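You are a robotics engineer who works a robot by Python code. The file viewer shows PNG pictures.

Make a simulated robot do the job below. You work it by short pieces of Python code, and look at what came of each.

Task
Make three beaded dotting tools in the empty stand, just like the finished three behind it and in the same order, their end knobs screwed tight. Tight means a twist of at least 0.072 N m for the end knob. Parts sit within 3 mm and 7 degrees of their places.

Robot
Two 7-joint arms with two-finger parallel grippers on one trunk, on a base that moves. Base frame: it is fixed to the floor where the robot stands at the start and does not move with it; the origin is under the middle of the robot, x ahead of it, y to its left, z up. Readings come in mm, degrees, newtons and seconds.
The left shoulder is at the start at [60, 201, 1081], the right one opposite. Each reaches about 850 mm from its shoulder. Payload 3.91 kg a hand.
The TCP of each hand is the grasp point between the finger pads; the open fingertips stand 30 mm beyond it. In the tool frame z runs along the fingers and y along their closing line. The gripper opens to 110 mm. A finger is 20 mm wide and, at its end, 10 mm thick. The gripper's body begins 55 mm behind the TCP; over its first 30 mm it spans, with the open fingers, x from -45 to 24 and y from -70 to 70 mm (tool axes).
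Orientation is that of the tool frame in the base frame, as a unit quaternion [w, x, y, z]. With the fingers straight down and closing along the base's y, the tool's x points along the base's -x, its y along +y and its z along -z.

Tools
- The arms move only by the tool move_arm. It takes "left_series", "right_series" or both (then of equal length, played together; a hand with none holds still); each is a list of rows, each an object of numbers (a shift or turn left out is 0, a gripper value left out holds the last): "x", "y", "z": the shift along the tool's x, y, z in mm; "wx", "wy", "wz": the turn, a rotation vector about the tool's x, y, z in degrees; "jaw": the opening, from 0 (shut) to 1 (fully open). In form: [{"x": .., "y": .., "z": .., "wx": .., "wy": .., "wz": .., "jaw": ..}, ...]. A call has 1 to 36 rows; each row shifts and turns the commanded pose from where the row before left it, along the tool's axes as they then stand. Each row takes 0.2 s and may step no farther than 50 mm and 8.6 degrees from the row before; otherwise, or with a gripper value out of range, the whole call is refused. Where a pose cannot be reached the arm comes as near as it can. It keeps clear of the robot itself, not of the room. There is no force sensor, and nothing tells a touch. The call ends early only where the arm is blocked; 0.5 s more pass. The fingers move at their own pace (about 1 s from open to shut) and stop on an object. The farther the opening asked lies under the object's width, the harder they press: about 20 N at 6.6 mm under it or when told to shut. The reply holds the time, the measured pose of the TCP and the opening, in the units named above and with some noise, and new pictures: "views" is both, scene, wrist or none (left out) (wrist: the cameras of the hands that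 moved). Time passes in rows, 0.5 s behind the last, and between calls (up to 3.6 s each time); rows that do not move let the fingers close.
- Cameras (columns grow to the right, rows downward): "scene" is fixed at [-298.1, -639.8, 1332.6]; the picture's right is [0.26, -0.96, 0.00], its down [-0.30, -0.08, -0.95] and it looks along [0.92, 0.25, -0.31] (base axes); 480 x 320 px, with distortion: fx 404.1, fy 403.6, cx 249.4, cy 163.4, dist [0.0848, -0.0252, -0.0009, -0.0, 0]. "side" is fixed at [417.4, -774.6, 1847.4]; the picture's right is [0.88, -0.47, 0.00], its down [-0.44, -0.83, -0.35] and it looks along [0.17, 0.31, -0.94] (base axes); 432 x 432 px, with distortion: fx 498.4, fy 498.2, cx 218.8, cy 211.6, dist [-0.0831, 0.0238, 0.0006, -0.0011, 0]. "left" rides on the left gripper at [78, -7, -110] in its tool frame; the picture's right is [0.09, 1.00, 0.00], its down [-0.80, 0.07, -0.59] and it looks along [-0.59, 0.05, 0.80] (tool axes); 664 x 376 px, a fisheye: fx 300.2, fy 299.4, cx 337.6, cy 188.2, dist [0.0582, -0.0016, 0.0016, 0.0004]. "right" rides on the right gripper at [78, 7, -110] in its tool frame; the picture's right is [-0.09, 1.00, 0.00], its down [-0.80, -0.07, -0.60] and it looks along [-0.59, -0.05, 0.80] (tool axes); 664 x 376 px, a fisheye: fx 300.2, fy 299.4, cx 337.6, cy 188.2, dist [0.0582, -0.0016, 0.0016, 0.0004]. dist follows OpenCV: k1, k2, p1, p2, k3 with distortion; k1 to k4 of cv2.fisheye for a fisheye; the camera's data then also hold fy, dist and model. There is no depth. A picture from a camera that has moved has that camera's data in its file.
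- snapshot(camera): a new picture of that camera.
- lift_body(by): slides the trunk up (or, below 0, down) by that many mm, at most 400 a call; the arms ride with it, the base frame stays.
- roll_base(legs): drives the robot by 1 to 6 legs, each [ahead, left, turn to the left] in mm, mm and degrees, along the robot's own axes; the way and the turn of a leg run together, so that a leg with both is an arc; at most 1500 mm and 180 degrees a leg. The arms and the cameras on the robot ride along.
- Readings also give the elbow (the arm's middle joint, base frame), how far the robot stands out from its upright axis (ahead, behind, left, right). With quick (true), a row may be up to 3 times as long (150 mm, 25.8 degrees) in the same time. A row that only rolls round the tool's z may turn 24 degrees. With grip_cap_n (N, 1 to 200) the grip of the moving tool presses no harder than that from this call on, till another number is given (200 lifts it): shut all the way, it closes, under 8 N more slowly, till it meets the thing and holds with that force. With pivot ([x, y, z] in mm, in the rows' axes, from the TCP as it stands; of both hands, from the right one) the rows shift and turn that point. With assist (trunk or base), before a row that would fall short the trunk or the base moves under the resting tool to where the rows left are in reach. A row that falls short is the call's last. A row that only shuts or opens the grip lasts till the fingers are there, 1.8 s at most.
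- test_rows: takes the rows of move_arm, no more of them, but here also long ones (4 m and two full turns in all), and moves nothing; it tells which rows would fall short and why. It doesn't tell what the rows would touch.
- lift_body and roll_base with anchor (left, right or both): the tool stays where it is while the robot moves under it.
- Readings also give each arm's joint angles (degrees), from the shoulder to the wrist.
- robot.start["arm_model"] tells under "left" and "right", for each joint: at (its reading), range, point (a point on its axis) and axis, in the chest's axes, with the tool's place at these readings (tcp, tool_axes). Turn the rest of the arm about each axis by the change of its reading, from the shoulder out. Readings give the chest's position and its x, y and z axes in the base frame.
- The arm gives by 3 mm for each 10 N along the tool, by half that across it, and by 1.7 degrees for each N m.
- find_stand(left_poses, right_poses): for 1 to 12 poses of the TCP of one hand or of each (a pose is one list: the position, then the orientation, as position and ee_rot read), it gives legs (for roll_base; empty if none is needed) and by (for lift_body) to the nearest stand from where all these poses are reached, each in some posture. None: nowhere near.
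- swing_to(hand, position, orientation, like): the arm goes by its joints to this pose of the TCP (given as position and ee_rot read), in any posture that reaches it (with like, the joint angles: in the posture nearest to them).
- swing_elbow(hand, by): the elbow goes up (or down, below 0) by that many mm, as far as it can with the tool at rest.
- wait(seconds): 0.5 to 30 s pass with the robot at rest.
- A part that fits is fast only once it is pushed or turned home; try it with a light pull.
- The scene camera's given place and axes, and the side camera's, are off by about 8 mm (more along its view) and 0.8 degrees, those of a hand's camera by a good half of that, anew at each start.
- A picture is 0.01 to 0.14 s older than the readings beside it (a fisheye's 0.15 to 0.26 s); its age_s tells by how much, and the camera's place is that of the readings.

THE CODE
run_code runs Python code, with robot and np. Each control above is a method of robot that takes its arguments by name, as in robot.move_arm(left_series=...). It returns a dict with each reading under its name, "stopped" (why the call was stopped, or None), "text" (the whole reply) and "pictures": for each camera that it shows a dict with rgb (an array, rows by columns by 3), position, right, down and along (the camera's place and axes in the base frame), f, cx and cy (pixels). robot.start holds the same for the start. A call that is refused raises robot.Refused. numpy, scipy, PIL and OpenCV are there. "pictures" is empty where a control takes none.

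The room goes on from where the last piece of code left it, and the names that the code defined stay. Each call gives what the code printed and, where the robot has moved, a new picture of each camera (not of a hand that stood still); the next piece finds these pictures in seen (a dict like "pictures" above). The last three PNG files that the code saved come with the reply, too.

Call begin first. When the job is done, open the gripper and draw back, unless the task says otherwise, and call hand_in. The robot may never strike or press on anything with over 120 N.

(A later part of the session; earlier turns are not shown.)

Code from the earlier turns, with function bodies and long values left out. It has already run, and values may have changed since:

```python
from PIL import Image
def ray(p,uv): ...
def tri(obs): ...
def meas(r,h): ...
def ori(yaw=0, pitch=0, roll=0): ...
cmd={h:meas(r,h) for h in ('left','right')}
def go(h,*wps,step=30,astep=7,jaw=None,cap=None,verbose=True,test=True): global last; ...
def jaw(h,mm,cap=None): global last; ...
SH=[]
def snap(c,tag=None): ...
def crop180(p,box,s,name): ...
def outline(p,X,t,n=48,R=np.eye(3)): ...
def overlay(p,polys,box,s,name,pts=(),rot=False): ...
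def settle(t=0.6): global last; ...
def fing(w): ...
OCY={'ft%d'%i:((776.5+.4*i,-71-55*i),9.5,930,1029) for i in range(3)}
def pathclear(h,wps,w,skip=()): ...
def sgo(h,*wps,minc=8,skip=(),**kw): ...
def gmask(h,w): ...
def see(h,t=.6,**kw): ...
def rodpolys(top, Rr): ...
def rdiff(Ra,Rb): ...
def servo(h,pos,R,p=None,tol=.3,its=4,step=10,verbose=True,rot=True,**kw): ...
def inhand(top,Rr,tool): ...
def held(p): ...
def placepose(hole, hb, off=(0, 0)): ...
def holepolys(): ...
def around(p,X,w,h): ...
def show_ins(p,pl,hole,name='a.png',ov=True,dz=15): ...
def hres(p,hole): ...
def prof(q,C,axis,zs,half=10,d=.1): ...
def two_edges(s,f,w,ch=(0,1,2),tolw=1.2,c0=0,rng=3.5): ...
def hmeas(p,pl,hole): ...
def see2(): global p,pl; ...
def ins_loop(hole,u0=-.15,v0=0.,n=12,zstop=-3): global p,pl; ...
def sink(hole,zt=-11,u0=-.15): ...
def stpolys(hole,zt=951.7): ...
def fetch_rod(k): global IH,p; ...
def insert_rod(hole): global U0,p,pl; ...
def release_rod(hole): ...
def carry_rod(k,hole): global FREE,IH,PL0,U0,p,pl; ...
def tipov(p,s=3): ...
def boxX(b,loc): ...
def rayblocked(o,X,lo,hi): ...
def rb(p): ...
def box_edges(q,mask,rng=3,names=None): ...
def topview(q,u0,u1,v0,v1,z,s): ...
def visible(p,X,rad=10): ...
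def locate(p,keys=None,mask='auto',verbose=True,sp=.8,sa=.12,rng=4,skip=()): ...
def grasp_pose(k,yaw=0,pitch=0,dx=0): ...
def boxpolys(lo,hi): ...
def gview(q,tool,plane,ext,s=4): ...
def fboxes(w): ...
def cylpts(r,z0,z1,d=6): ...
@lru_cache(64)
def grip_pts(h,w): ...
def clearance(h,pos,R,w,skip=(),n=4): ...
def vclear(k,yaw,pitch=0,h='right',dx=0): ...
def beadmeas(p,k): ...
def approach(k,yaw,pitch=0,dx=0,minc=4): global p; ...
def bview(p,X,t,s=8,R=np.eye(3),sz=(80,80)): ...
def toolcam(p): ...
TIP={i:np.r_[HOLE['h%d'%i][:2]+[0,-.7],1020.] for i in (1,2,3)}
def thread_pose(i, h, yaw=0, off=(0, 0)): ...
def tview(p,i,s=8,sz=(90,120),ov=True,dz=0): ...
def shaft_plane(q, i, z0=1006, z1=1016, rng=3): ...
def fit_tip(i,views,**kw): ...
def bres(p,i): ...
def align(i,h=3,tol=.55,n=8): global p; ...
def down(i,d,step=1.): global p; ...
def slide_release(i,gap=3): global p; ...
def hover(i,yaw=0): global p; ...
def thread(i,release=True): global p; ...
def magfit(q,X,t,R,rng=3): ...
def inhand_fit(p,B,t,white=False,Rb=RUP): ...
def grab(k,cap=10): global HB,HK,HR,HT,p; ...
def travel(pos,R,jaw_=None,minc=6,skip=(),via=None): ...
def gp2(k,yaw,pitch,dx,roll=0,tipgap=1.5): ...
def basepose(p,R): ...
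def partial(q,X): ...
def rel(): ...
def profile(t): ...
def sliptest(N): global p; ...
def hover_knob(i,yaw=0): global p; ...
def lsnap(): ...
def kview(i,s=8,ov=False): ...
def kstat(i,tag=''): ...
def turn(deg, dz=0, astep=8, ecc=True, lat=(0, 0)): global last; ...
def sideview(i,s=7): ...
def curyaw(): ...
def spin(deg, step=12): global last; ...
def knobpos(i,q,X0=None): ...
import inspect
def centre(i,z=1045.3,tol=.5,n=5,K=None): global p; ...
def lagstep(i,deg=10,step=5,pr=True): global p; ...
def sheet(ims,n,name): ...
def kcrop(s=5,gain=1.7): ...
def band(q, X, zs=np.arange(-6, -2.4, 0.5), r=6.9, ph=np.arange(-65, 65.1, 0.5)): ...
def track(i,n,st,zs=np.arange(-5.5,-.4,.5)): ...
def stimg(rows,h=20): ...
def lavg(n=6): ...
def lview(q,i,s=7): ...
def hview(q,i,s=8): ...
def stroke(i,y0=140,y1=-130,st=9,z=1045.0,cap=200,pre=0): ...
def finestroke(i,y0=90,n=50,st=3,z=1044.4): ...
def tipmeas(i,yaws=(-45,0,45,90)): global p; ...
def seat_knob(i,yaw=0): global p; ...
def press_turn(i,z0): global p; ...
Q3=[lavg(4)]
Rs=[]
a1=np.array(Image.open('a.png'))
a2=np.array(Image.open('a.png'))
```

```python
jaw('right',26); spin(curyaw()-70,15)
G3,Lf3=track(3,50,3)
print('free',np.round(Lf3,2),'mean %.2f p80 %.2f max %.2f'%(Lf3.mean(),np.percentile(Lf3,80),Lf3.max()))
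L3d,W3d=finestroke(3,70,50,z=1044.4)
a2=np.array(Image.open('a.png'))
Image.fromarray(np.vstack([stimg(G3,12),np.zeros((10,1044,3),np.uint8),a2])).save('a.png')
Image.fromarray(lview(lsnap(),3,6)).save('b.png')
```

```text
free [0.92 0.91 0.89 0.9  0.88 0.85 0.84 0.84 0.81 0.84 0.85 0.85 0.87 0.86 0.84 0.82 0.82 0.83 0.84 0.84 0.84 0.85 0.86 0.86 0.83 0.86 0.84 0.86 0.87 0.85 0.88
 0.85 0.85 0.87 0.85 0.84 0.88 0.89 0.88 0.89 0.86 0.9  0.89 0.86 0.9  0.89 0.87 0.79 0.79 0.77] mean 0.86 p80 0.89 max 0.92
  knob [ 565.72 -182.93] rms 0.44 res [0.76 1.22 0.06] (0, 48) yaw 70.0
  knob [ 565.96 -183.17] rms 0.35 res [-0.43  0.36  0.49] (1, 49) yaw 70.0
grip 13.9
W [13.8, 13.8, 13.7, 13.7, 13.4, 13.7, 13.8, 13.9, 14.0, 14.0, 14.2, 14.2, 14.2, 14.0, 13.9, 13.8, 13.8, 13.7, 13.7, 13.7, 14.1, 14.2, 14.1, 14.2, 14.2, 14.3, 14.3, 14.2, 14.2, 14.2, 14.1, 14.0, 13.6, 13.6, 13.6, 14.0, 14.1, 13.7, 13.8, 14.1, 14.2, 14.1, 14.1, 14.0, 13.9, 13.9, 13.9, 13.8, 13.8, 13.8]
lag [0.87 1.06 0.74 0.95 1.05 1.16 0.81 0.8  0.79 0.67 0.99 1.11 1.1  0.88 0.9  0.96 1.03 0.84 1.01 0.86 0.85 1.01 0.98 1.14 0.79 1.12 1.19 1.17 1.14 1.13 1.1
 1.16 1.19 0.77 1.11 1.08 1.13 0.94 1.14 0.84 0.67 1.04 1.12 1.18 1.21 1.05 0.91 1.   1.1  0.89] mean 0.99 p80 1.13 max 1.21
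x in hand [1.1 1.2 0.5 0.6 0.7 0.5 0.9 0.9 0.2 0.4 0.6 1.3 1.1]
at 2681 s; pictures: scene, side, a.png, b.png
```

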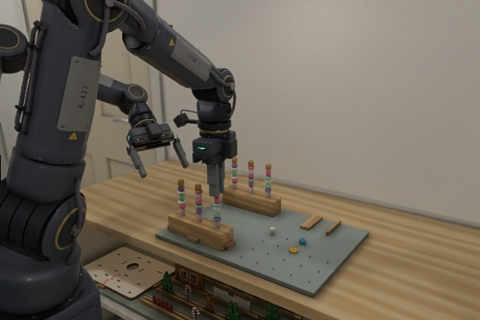

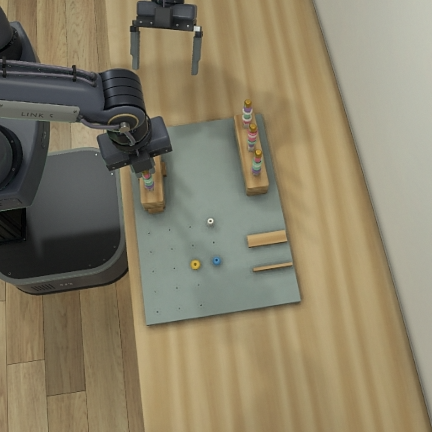

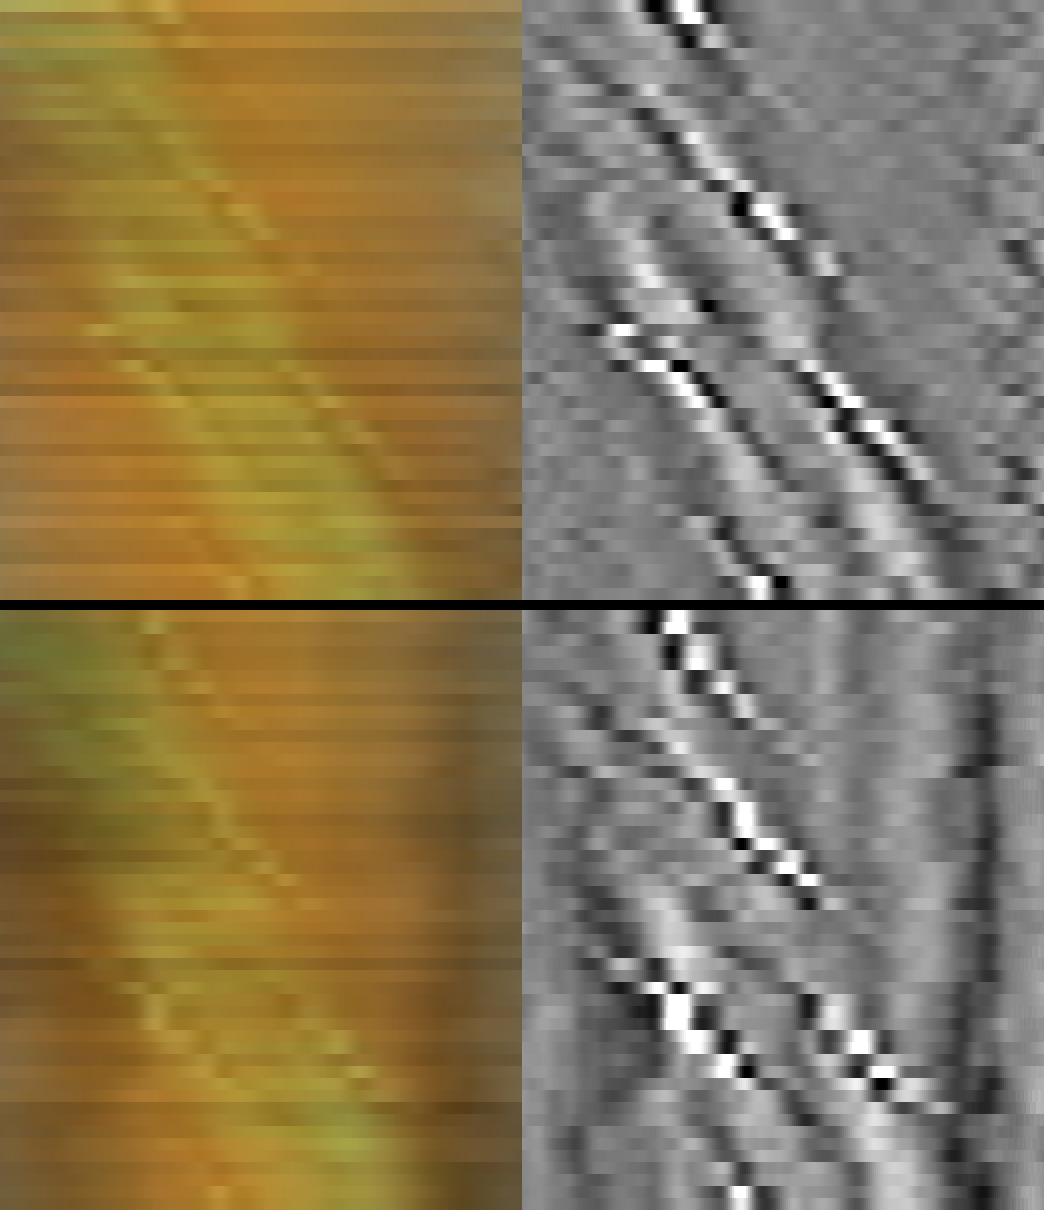

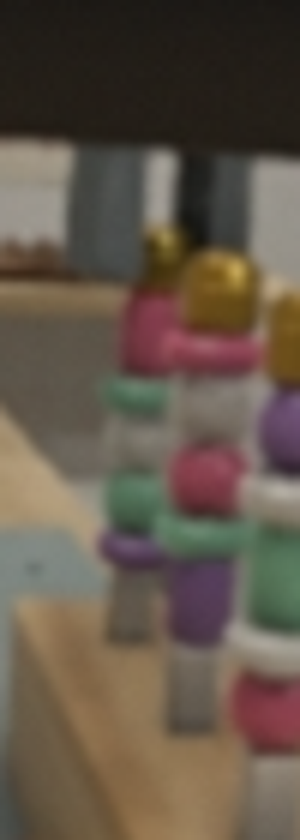

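```python
jaw('right',26); settle(.6); Q3e=lavg(4)
Image.fromarray(np.hstack([lview(q,3,7) for q in (Q3[0],Q3[-1],Q3e)])).save('b.png')
go('right',cmd['right'][0]+[0,0,20],step=5,verbose=False); go('right',np.r_[cmd['right'][0][:2],1075],step=15,verbose=False)
OCY['kn3']=(np.array([565.9,-183.1]),7.3,1010,1029)
TIP[1][:2]=[568.4,-73.5]
sgo('right',(np.r_[TIP[1][:2],1075],ori(0)),(np.r_[TIP[1][:2],1072],ori(70)),verbose=False,step=15)
p=see('right'); X,e=knobpos(1,p); print(X,e['rms'])
p=servo('right',np.r_[X[:2],1064],ori(70),p,its=2,step=5)
X,e=knobpos(1,p); print(X,e['rms'])
Image.fromarray(overlay(p,[outline(p,X,'k')[0]],around(p,X,90,80),7,None,rot=True)).save('a.png')
```

```text
loc 1841 0 46 d [-0.93  0.55 -0.02  0.11  0.01  0.05] rms None
[ 568.43  -72.77 1020.3 ] 0.2623798705563578
  moved [ 5.58  0.64 -5.58] -> res [ 0.04 -0.5   2.05] [ 0.39 -0.14  0.29] nlm (0, 45) meas-true [ 1.03 -0.68 -0.25]
  moved [-0.04  0.5  -2.05] -> res [ 0.4  -0.11 -0.77] [ 0.46 -0.12 -0.24] nlm (0, 45) meas-true [ 1.52 -0.45  0.17]
[ 568.35  -73.36 1020.3 ] 0.21025929932813547
at 2692 s; pictures: scene, right, side, b.png, a.png
```

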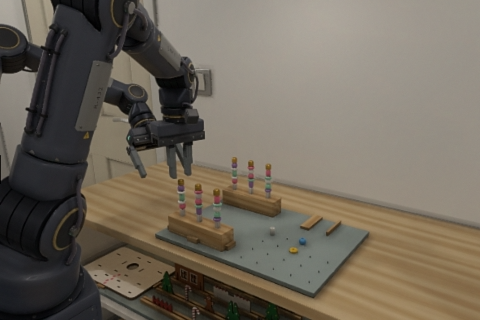

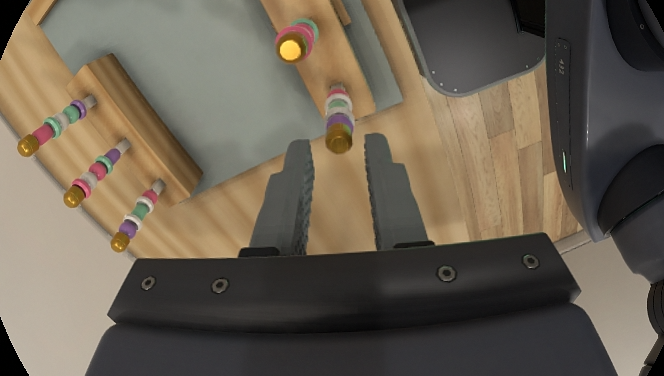

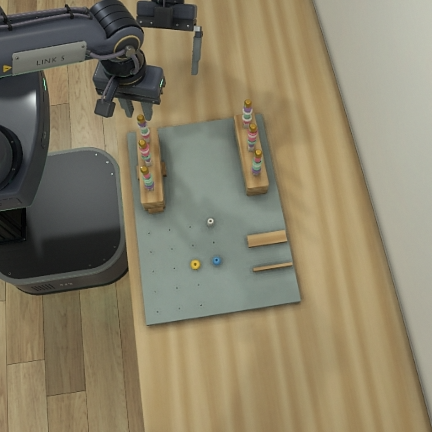

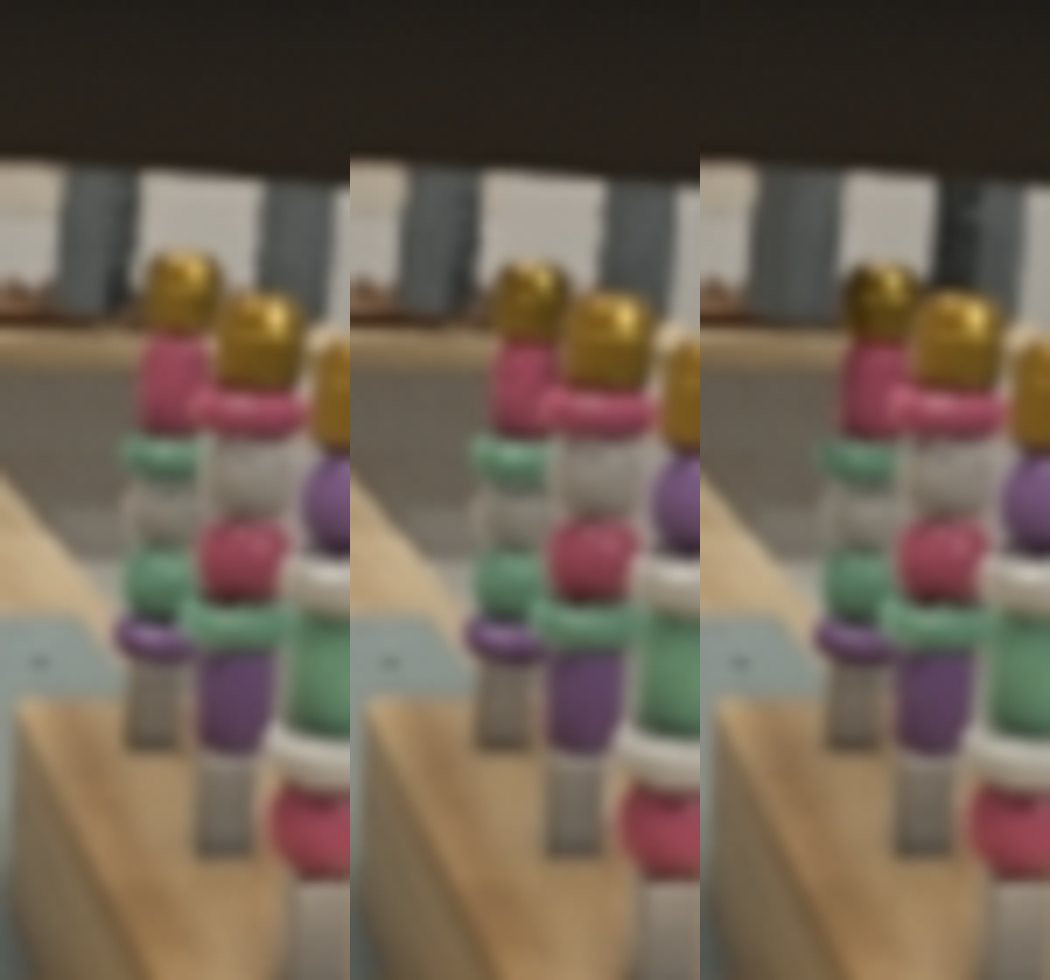

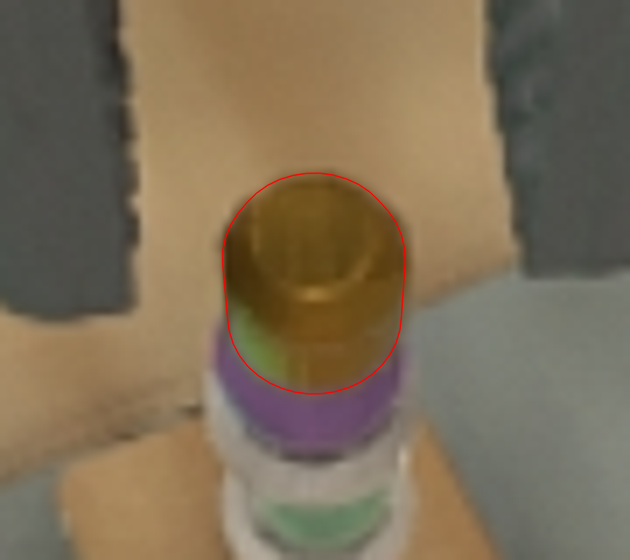

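```python
p=servo('right',np.r_[X[:2],1046],ori(70),p,its=1,step=4,rot=False)
centre(1,z=1044.5,tol=.8,n=2)
G1f,Lf1=track(1,50,3)
print('free','mean %.2f p80 %.2f max %.2f'%(Lf1.mean(),np.percentile(Lf1,80),Lf1.max()))
L1d,W1d=finestroke(1,70,50,z=1044.3)
a2=np.array(Image.open('a.png'))
jaw('right',26); spin(curyaw()-70,15)
G1g,Lf1b=track(1,50,3)
print('free after','mean %.2f p80 %.2f max %.2f'%(Lf1b.mean(),np.percentile(Lf1b,80),Lf1b.max()))
z_=np.zeros((10,1044,3),np.uint8)
Image.fromarray(np.vstack([stimg(G1f,12),z_,a2,z_,stimg(G1g,12)])).resize((783,1365)).save('a.png')
Image.fromarray(lview(lavg(4),1,6)).save('b.png')
```

```text
moved [ -0.47  -0.48 -17.23] -> res [-1.1  -0.25 -1.23] [ 0.44 -0.15 -0.29] nlm (0, 42) meas-true [1.12 0.43 0.33]
  knob [568.33 -73.29] rms 0.36 res [-1.02 -0.28  0.38] (0, 42) yaw 69.0
  knob [568.23 -73.44] rms 0.43 res [ 0.58 -0.48 -0.14] (0, 42) yaw 69.0
free mean 0.94 p80 0.95 max 1.01
  knob [568.41 -72.99] rms 0.37 res [ 0.71 -0.05 -0.25] (0, 42) yaw 70.0
  knob [568.44 -73.12] rms 0.40 res [ 0.72 -0.01 -0.23] (0, 42) yaw 70.0
  knob [568.53 -73.27] rms 0.37 res [-0.89 -0.47 -0.56] (0, 42) yaw 70.0
  knob [568.54 -73.22] rms 0.42 res [-0.03 -0.54  0.38] (0, 42) yaw 70.0
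grip 13.9
W [13.8, 13.8, 13.6, 13.6, 13.6, 13.9, 14.0, 14.0, 14.1, 14.1, 14.2, 14.2, 14.1, 14.1, 14.0, 14.0, 13.9, 13.7, 13.7, 13.7, 13.8, 13.9, 14.1, 14.2, 14.4, 14.4, 14.2, 14.2, 13.9, 13.8, 13.8, 13.8, 13.8, 13.8, 13.8, 14.0, 14.1, 14.0, 14.1, 14.1, 14.2, 14.2, 14.1, 14.1, 14.0, 14.0, 14.0, 13.8, 13.8, 13.8]
lag [0.94 1.07 1.1  0.85 1.08 1.01 1.16 0.85 0.68 1.02 0.79 0.69 1.04 0.83 0.73 0.91 0.96 1.04 1.1  1.08 0.92 1.1  1.28 0.98 1.16 1.13 0.74 0.94 0.95 1.01 1.05
 1.1  1.19 0.84 0.92 1.13 0.93 1.08 1.2  1.15 0.85 1.21 0.74 0.97 1.06 0.81 1.   1.01 1.11 1.22] mean 0.99 p80 1.11 max 1.28
x in hand [ 0.3 -0.5 -0.4 -0.8 -0.7 -0.2  0.7  1.3  1.2  1.3  1.2  1.5  1.7]

Python died in this piece (out of memory, or a crash in a library). The names are as they were before it; the robot is as its last call left it.
at 2842 s; pictures: scene, right, side, a.png
```

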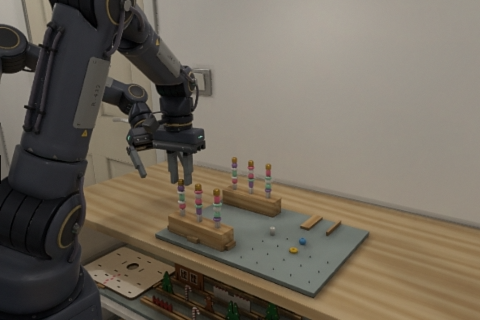

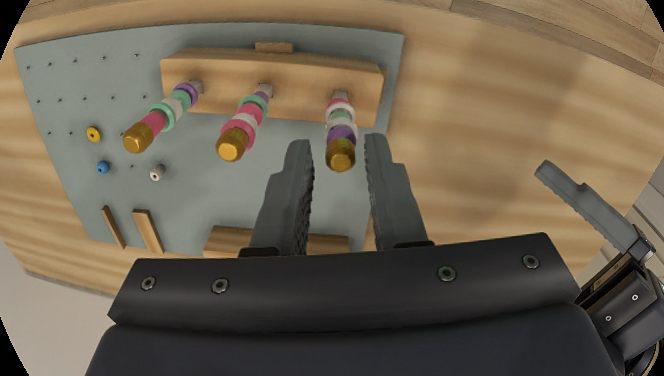

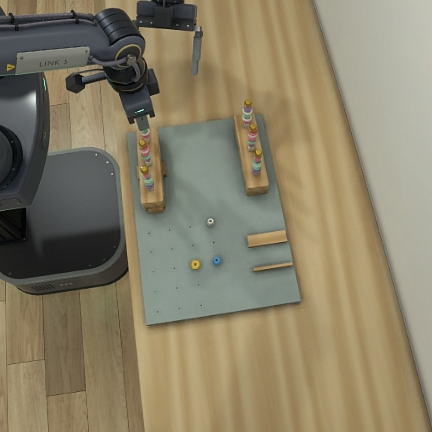

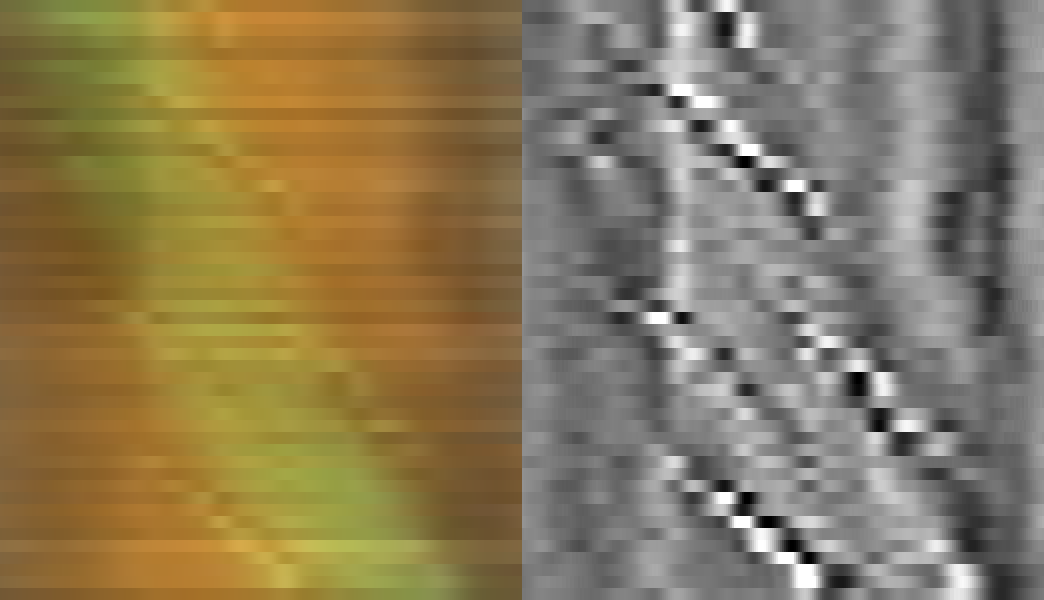

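```python
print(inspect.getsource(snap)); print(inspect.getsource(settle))
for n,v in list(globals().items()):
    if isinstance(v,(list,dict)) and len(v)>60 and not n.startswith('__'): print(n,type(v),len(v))
last=robot.wait(seconds=0.5); print(last['text'])
print('stale cmd',cmd['right'][0],curyaw()); m=meas(last,'right'); print('meas',m[0],np.degrees(np.arctan2(-m[1][0,1],m[1][1,1])))
```

```text
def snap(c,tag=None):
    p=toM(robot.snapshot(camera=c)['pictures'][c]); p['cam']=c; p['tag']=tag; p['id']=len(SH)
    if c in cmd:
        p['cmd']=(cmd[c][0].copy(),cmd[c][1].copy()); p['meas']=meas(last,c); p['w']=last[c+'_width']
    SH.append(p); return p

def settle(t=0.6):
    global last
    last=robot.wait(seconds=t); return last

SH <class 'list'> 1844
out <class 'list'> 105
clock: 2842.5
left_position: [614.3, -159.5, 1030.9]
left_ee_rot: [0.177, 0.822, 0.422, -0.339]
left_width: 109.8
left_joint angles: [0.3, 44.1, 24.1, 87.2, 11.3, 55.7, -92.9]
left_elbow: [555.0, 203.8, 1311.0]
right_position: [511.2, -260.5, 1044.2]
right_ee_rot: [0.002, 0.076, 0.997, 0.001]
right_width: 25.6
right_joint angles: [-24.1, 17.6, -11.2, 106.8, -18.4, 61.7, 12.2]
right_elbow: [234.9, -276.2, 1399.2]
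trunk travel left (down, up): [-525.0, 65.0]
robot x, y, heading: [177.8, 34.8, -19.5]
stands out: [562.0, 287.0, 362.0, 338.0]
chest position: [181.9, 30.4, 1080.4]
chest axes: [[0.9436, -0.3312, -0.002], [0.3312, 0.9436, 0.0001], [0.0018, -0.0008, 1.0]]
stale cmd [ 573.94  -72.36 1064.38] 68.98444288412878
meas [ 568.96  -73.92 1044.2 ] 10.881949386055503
at 2842 s; pictures: scene, side
```

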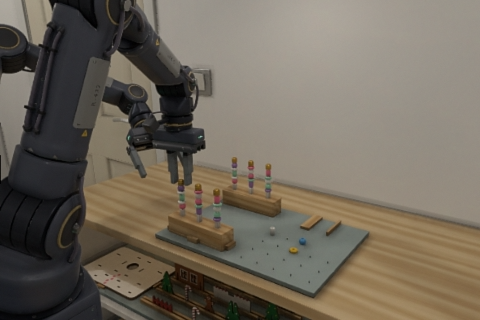

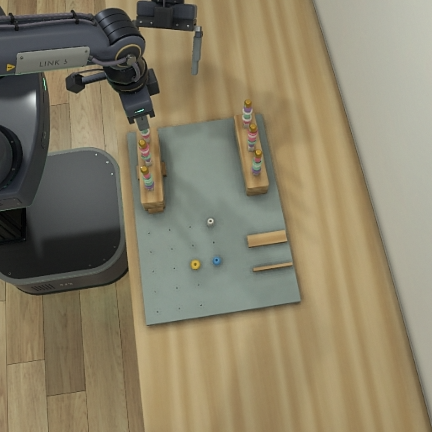

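```python
import gc
SH.clear(); gc.collect()
cmd['right']=meas(last,'right')
go('right',cmd['right'][0]+[0,0,20],step=5,verbose=False); go('right',np.r_[cmd['right'][0][:2],1095],step=15)
sgo('right',([540,-128,1095],ori(0)),([505,-128,1055],ori(0,40)),jaw=110,step=15,astep=5)
p=see('right'); crop180(p,(200,20,480,250),4.5,'a.png')
Image.fromarray(lavg(4)['rgb']).crop((270,70,560,220)).resize((1450,750),Image.BICUBIC).rotate(180).save('b.png')
```

```text
right at [ 568.96  -73.92 1095.  ] err [ 1.93 -0.06  0.8 ] [0. 0. 0.] w 25.6 J [-25.8, 14.1, -10.1, 101.3, -17.8, 71.1, 12.0] chestz 1080.4
right at [ 505. -128. 1055.] err [0.71 0.98 1.  ] [-0.13  0.09 -0.29] w 110.1 J [-21.0, -15.0, -8.0, 143.7, -66.3, 28.5, 60.0] chestz 1080.4
loc 0 3 44 d [ 2.06 -0.68  0.24 -0.05  0.    0.15] rms 0.36
at 2848 s; pictures: scene, right, side, a.png, b.png
```

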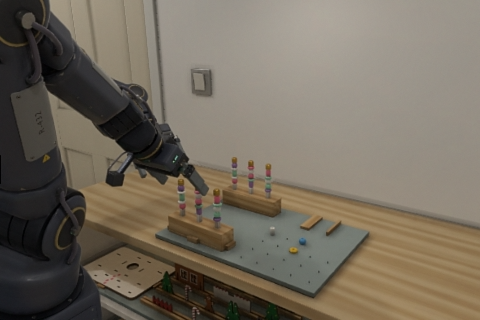

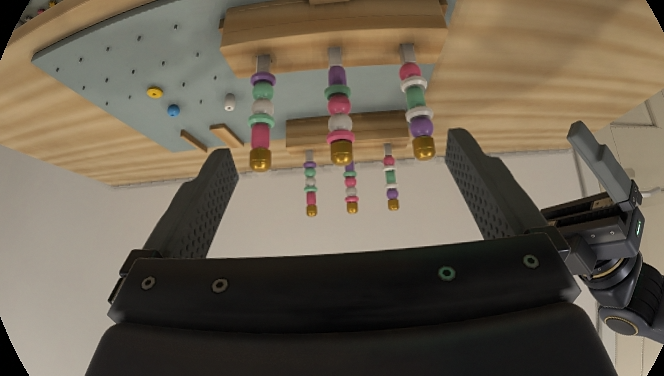

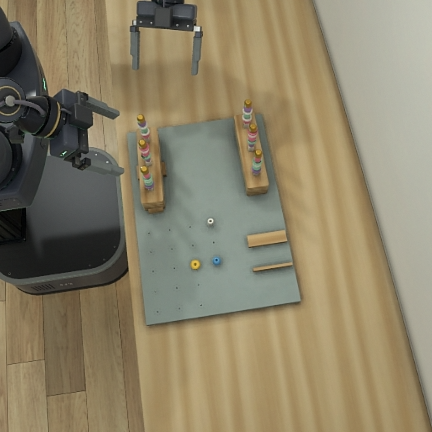

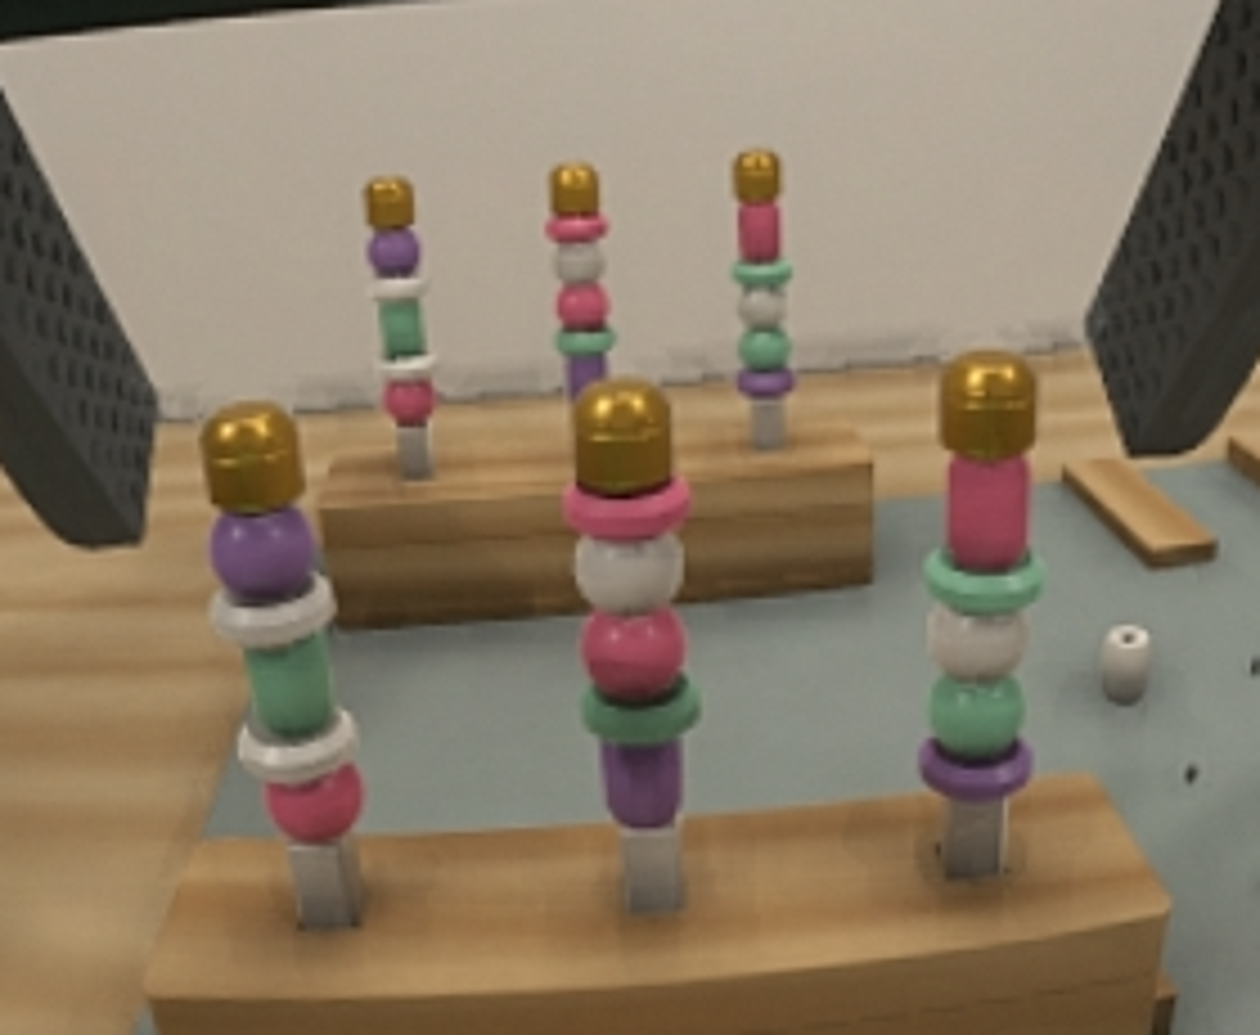

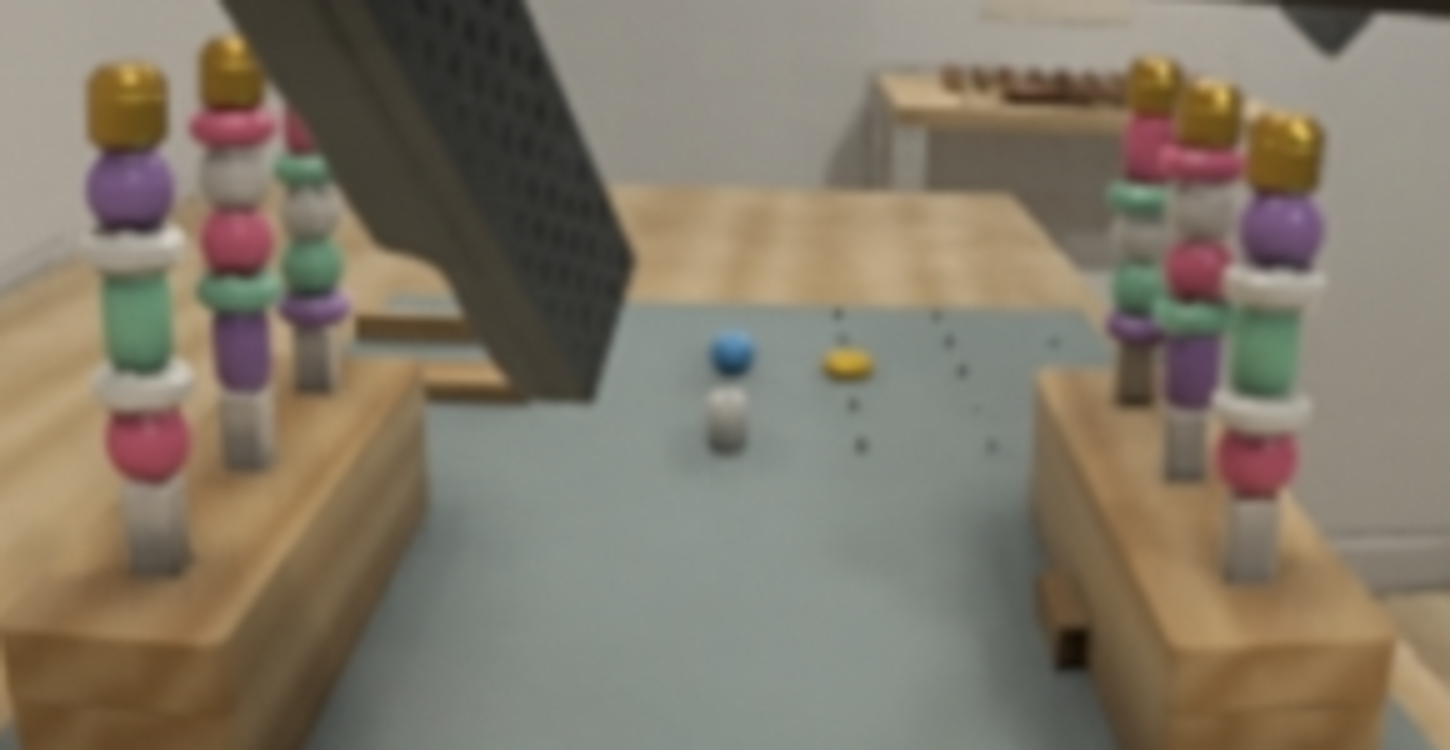

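```python
ql=lavg(4); qr=p
def kfit(q,X0):
    e=magfit(q,np.array(X0,float),'k',np.eye(3),4); return e['uv']
K={'new1':(568.4,-73.3,1020.3),'new2':(567.0,-128.2,1020.3),'new3':(565.9,-183.1,1020.3),'old1':(776.5,-71,1020.8),'old2':(776.8,-126,1020.8),'old3':(777.1,-181,1020.8)}
for k,X0 in K.items():
    uv=kfit(qr,X0); d=ray(qr,uv); o=np.array(qr['position']); Xu=o+d*(X0[0]-o[0])/d[0]
    s=''
    if k!='old3': X,r=tri([(qr,uv),(ql,kfit(ql,X0))]); s='two views %s res %s'%(X,r)
    print(k,'front view',Xu,s)
sgo('right',([480,-128,1110],ori(0,30)),([470,-300,1130],ori(0,10)),step=25,astep=5)
sgo('left',([620,150,1080],cmd['left'][1]),([520,330,1120],cmd['left'][1]),step=25)
settle(1.0)
a=robot.snapshot(camera='scene')['pictures']['scene']['rgb']; b=robot.snapshot(camera='side')['pictures']['side']['rgb']
Image.fromarray(a).crop((140,135,390,305)).resize((1250,850),Image.BICUBIC).save('a.png')
Image.fromarray(b).crop((105,85,325,335)).resize((880,1000),Image.BICUBIC).save('b.png')
print(last['left_width'],last['right_width'])
```

```text
new1 front view [ 568.4   -73.49 1019.49] two views [ 569.74  -73.34 1019.52] res [array([-0.2,  0.7]), array([-0.2, -0.5])]
new2 front view [ 567.   -128.22 1018.81] two views [ 567.94 -128.36 1019.01] res [array([-0.1,  0.8]), array([-0.1, -0.5])]
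new3 front view [ 565.9  -183.06 1019.54] two views [ 566.57 -183.31 1019.5 ] res [array([-0. ,  0.3]), array([-0. , -0.1])]
old1 front view [ 776.5   -72.64 1019.96] two views [ 777.54  -72.57 1020.42] res [array([0. , 0.5]), array([-0.1, -0.7])]
old2 front view [ 776.8  -127.53 1019.7 ] two views [ 777.87 -127.58 1020.02] res [array([0. , 0.4]), array([-0.1, -0.5])]
old3 front view [ 777.1  -182.19 1020.29] 
right at [ 470. -300. 1130.] err [-2.03 -2.44 -1.6 ] [0.2  0.02 0.09] w 110.1 J [-26.6, -19.2, -36.9, 108.8, -30.1, 74.1, -6.5] chestz 1080.6
left at [ 520.  330. 1120.] err [1.16 1.32 3.8 ] [-0.15 -0.39  0.01] w 109.8 J [34.7, 10.6, 20.7, 97.7, 16.1, 89.6, -120.5] chestz 1080.6
109.8 110.1
at 2855 s; pictures: scene, right, left, side, a.png, b.png
```

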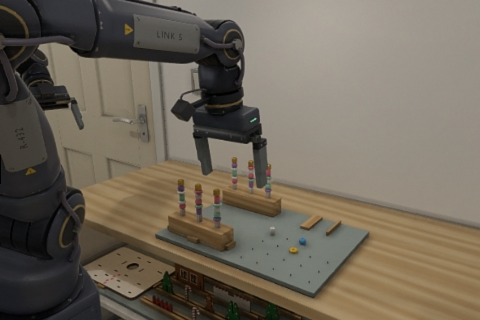

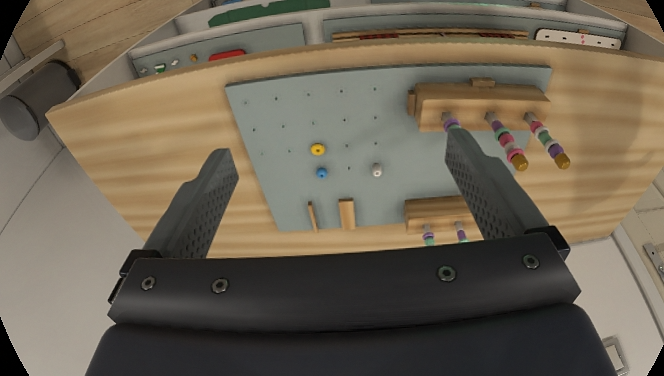

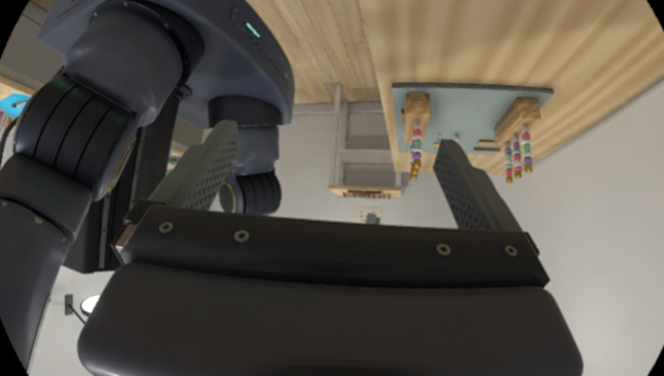

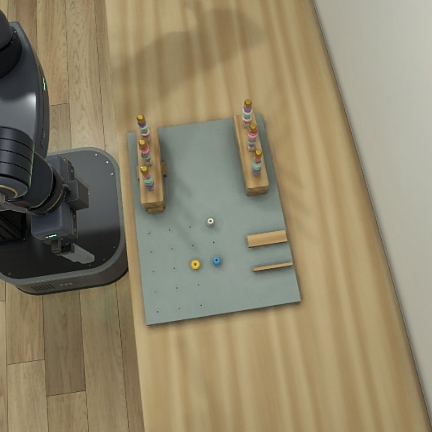

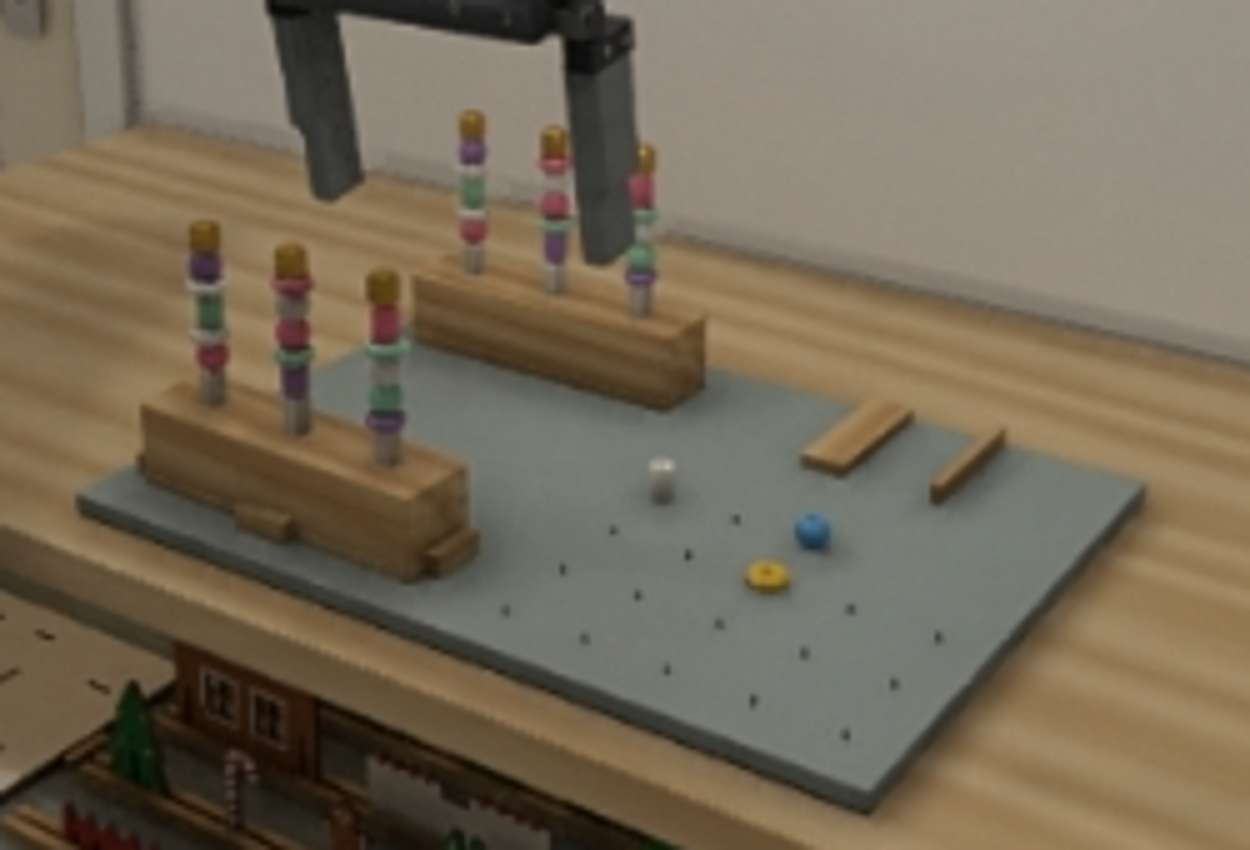

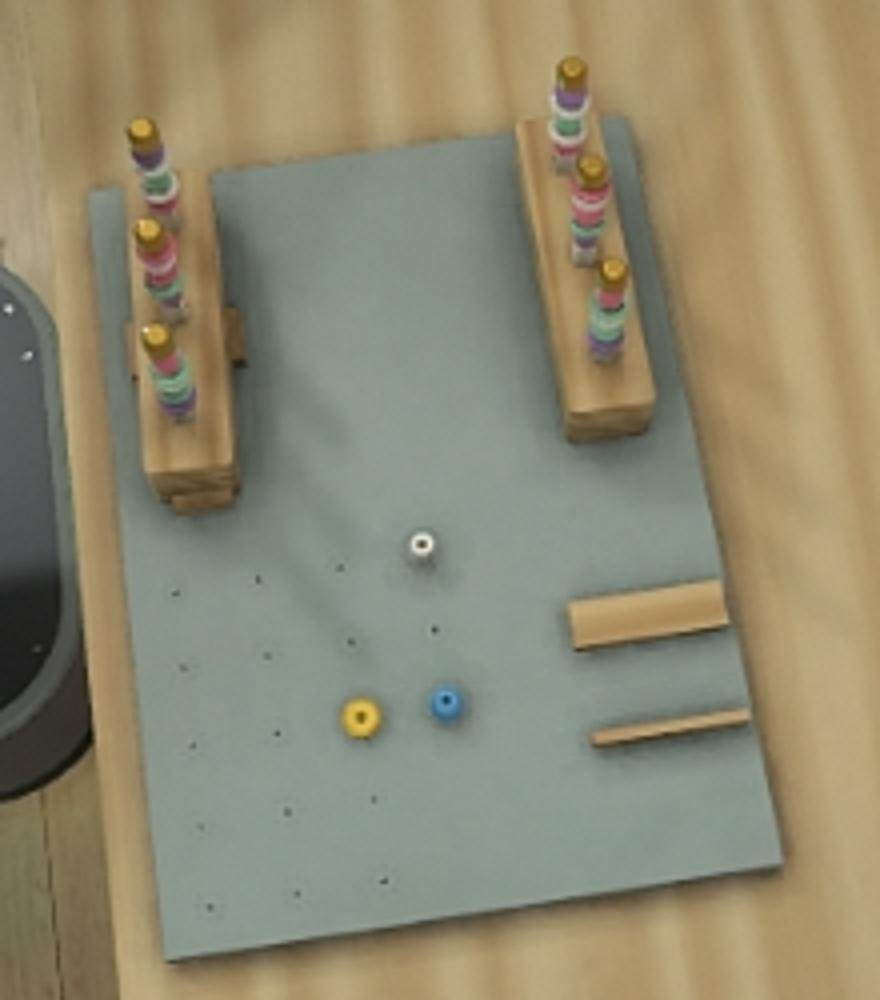

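Request:
hand_in()

```text
Handed in.
```

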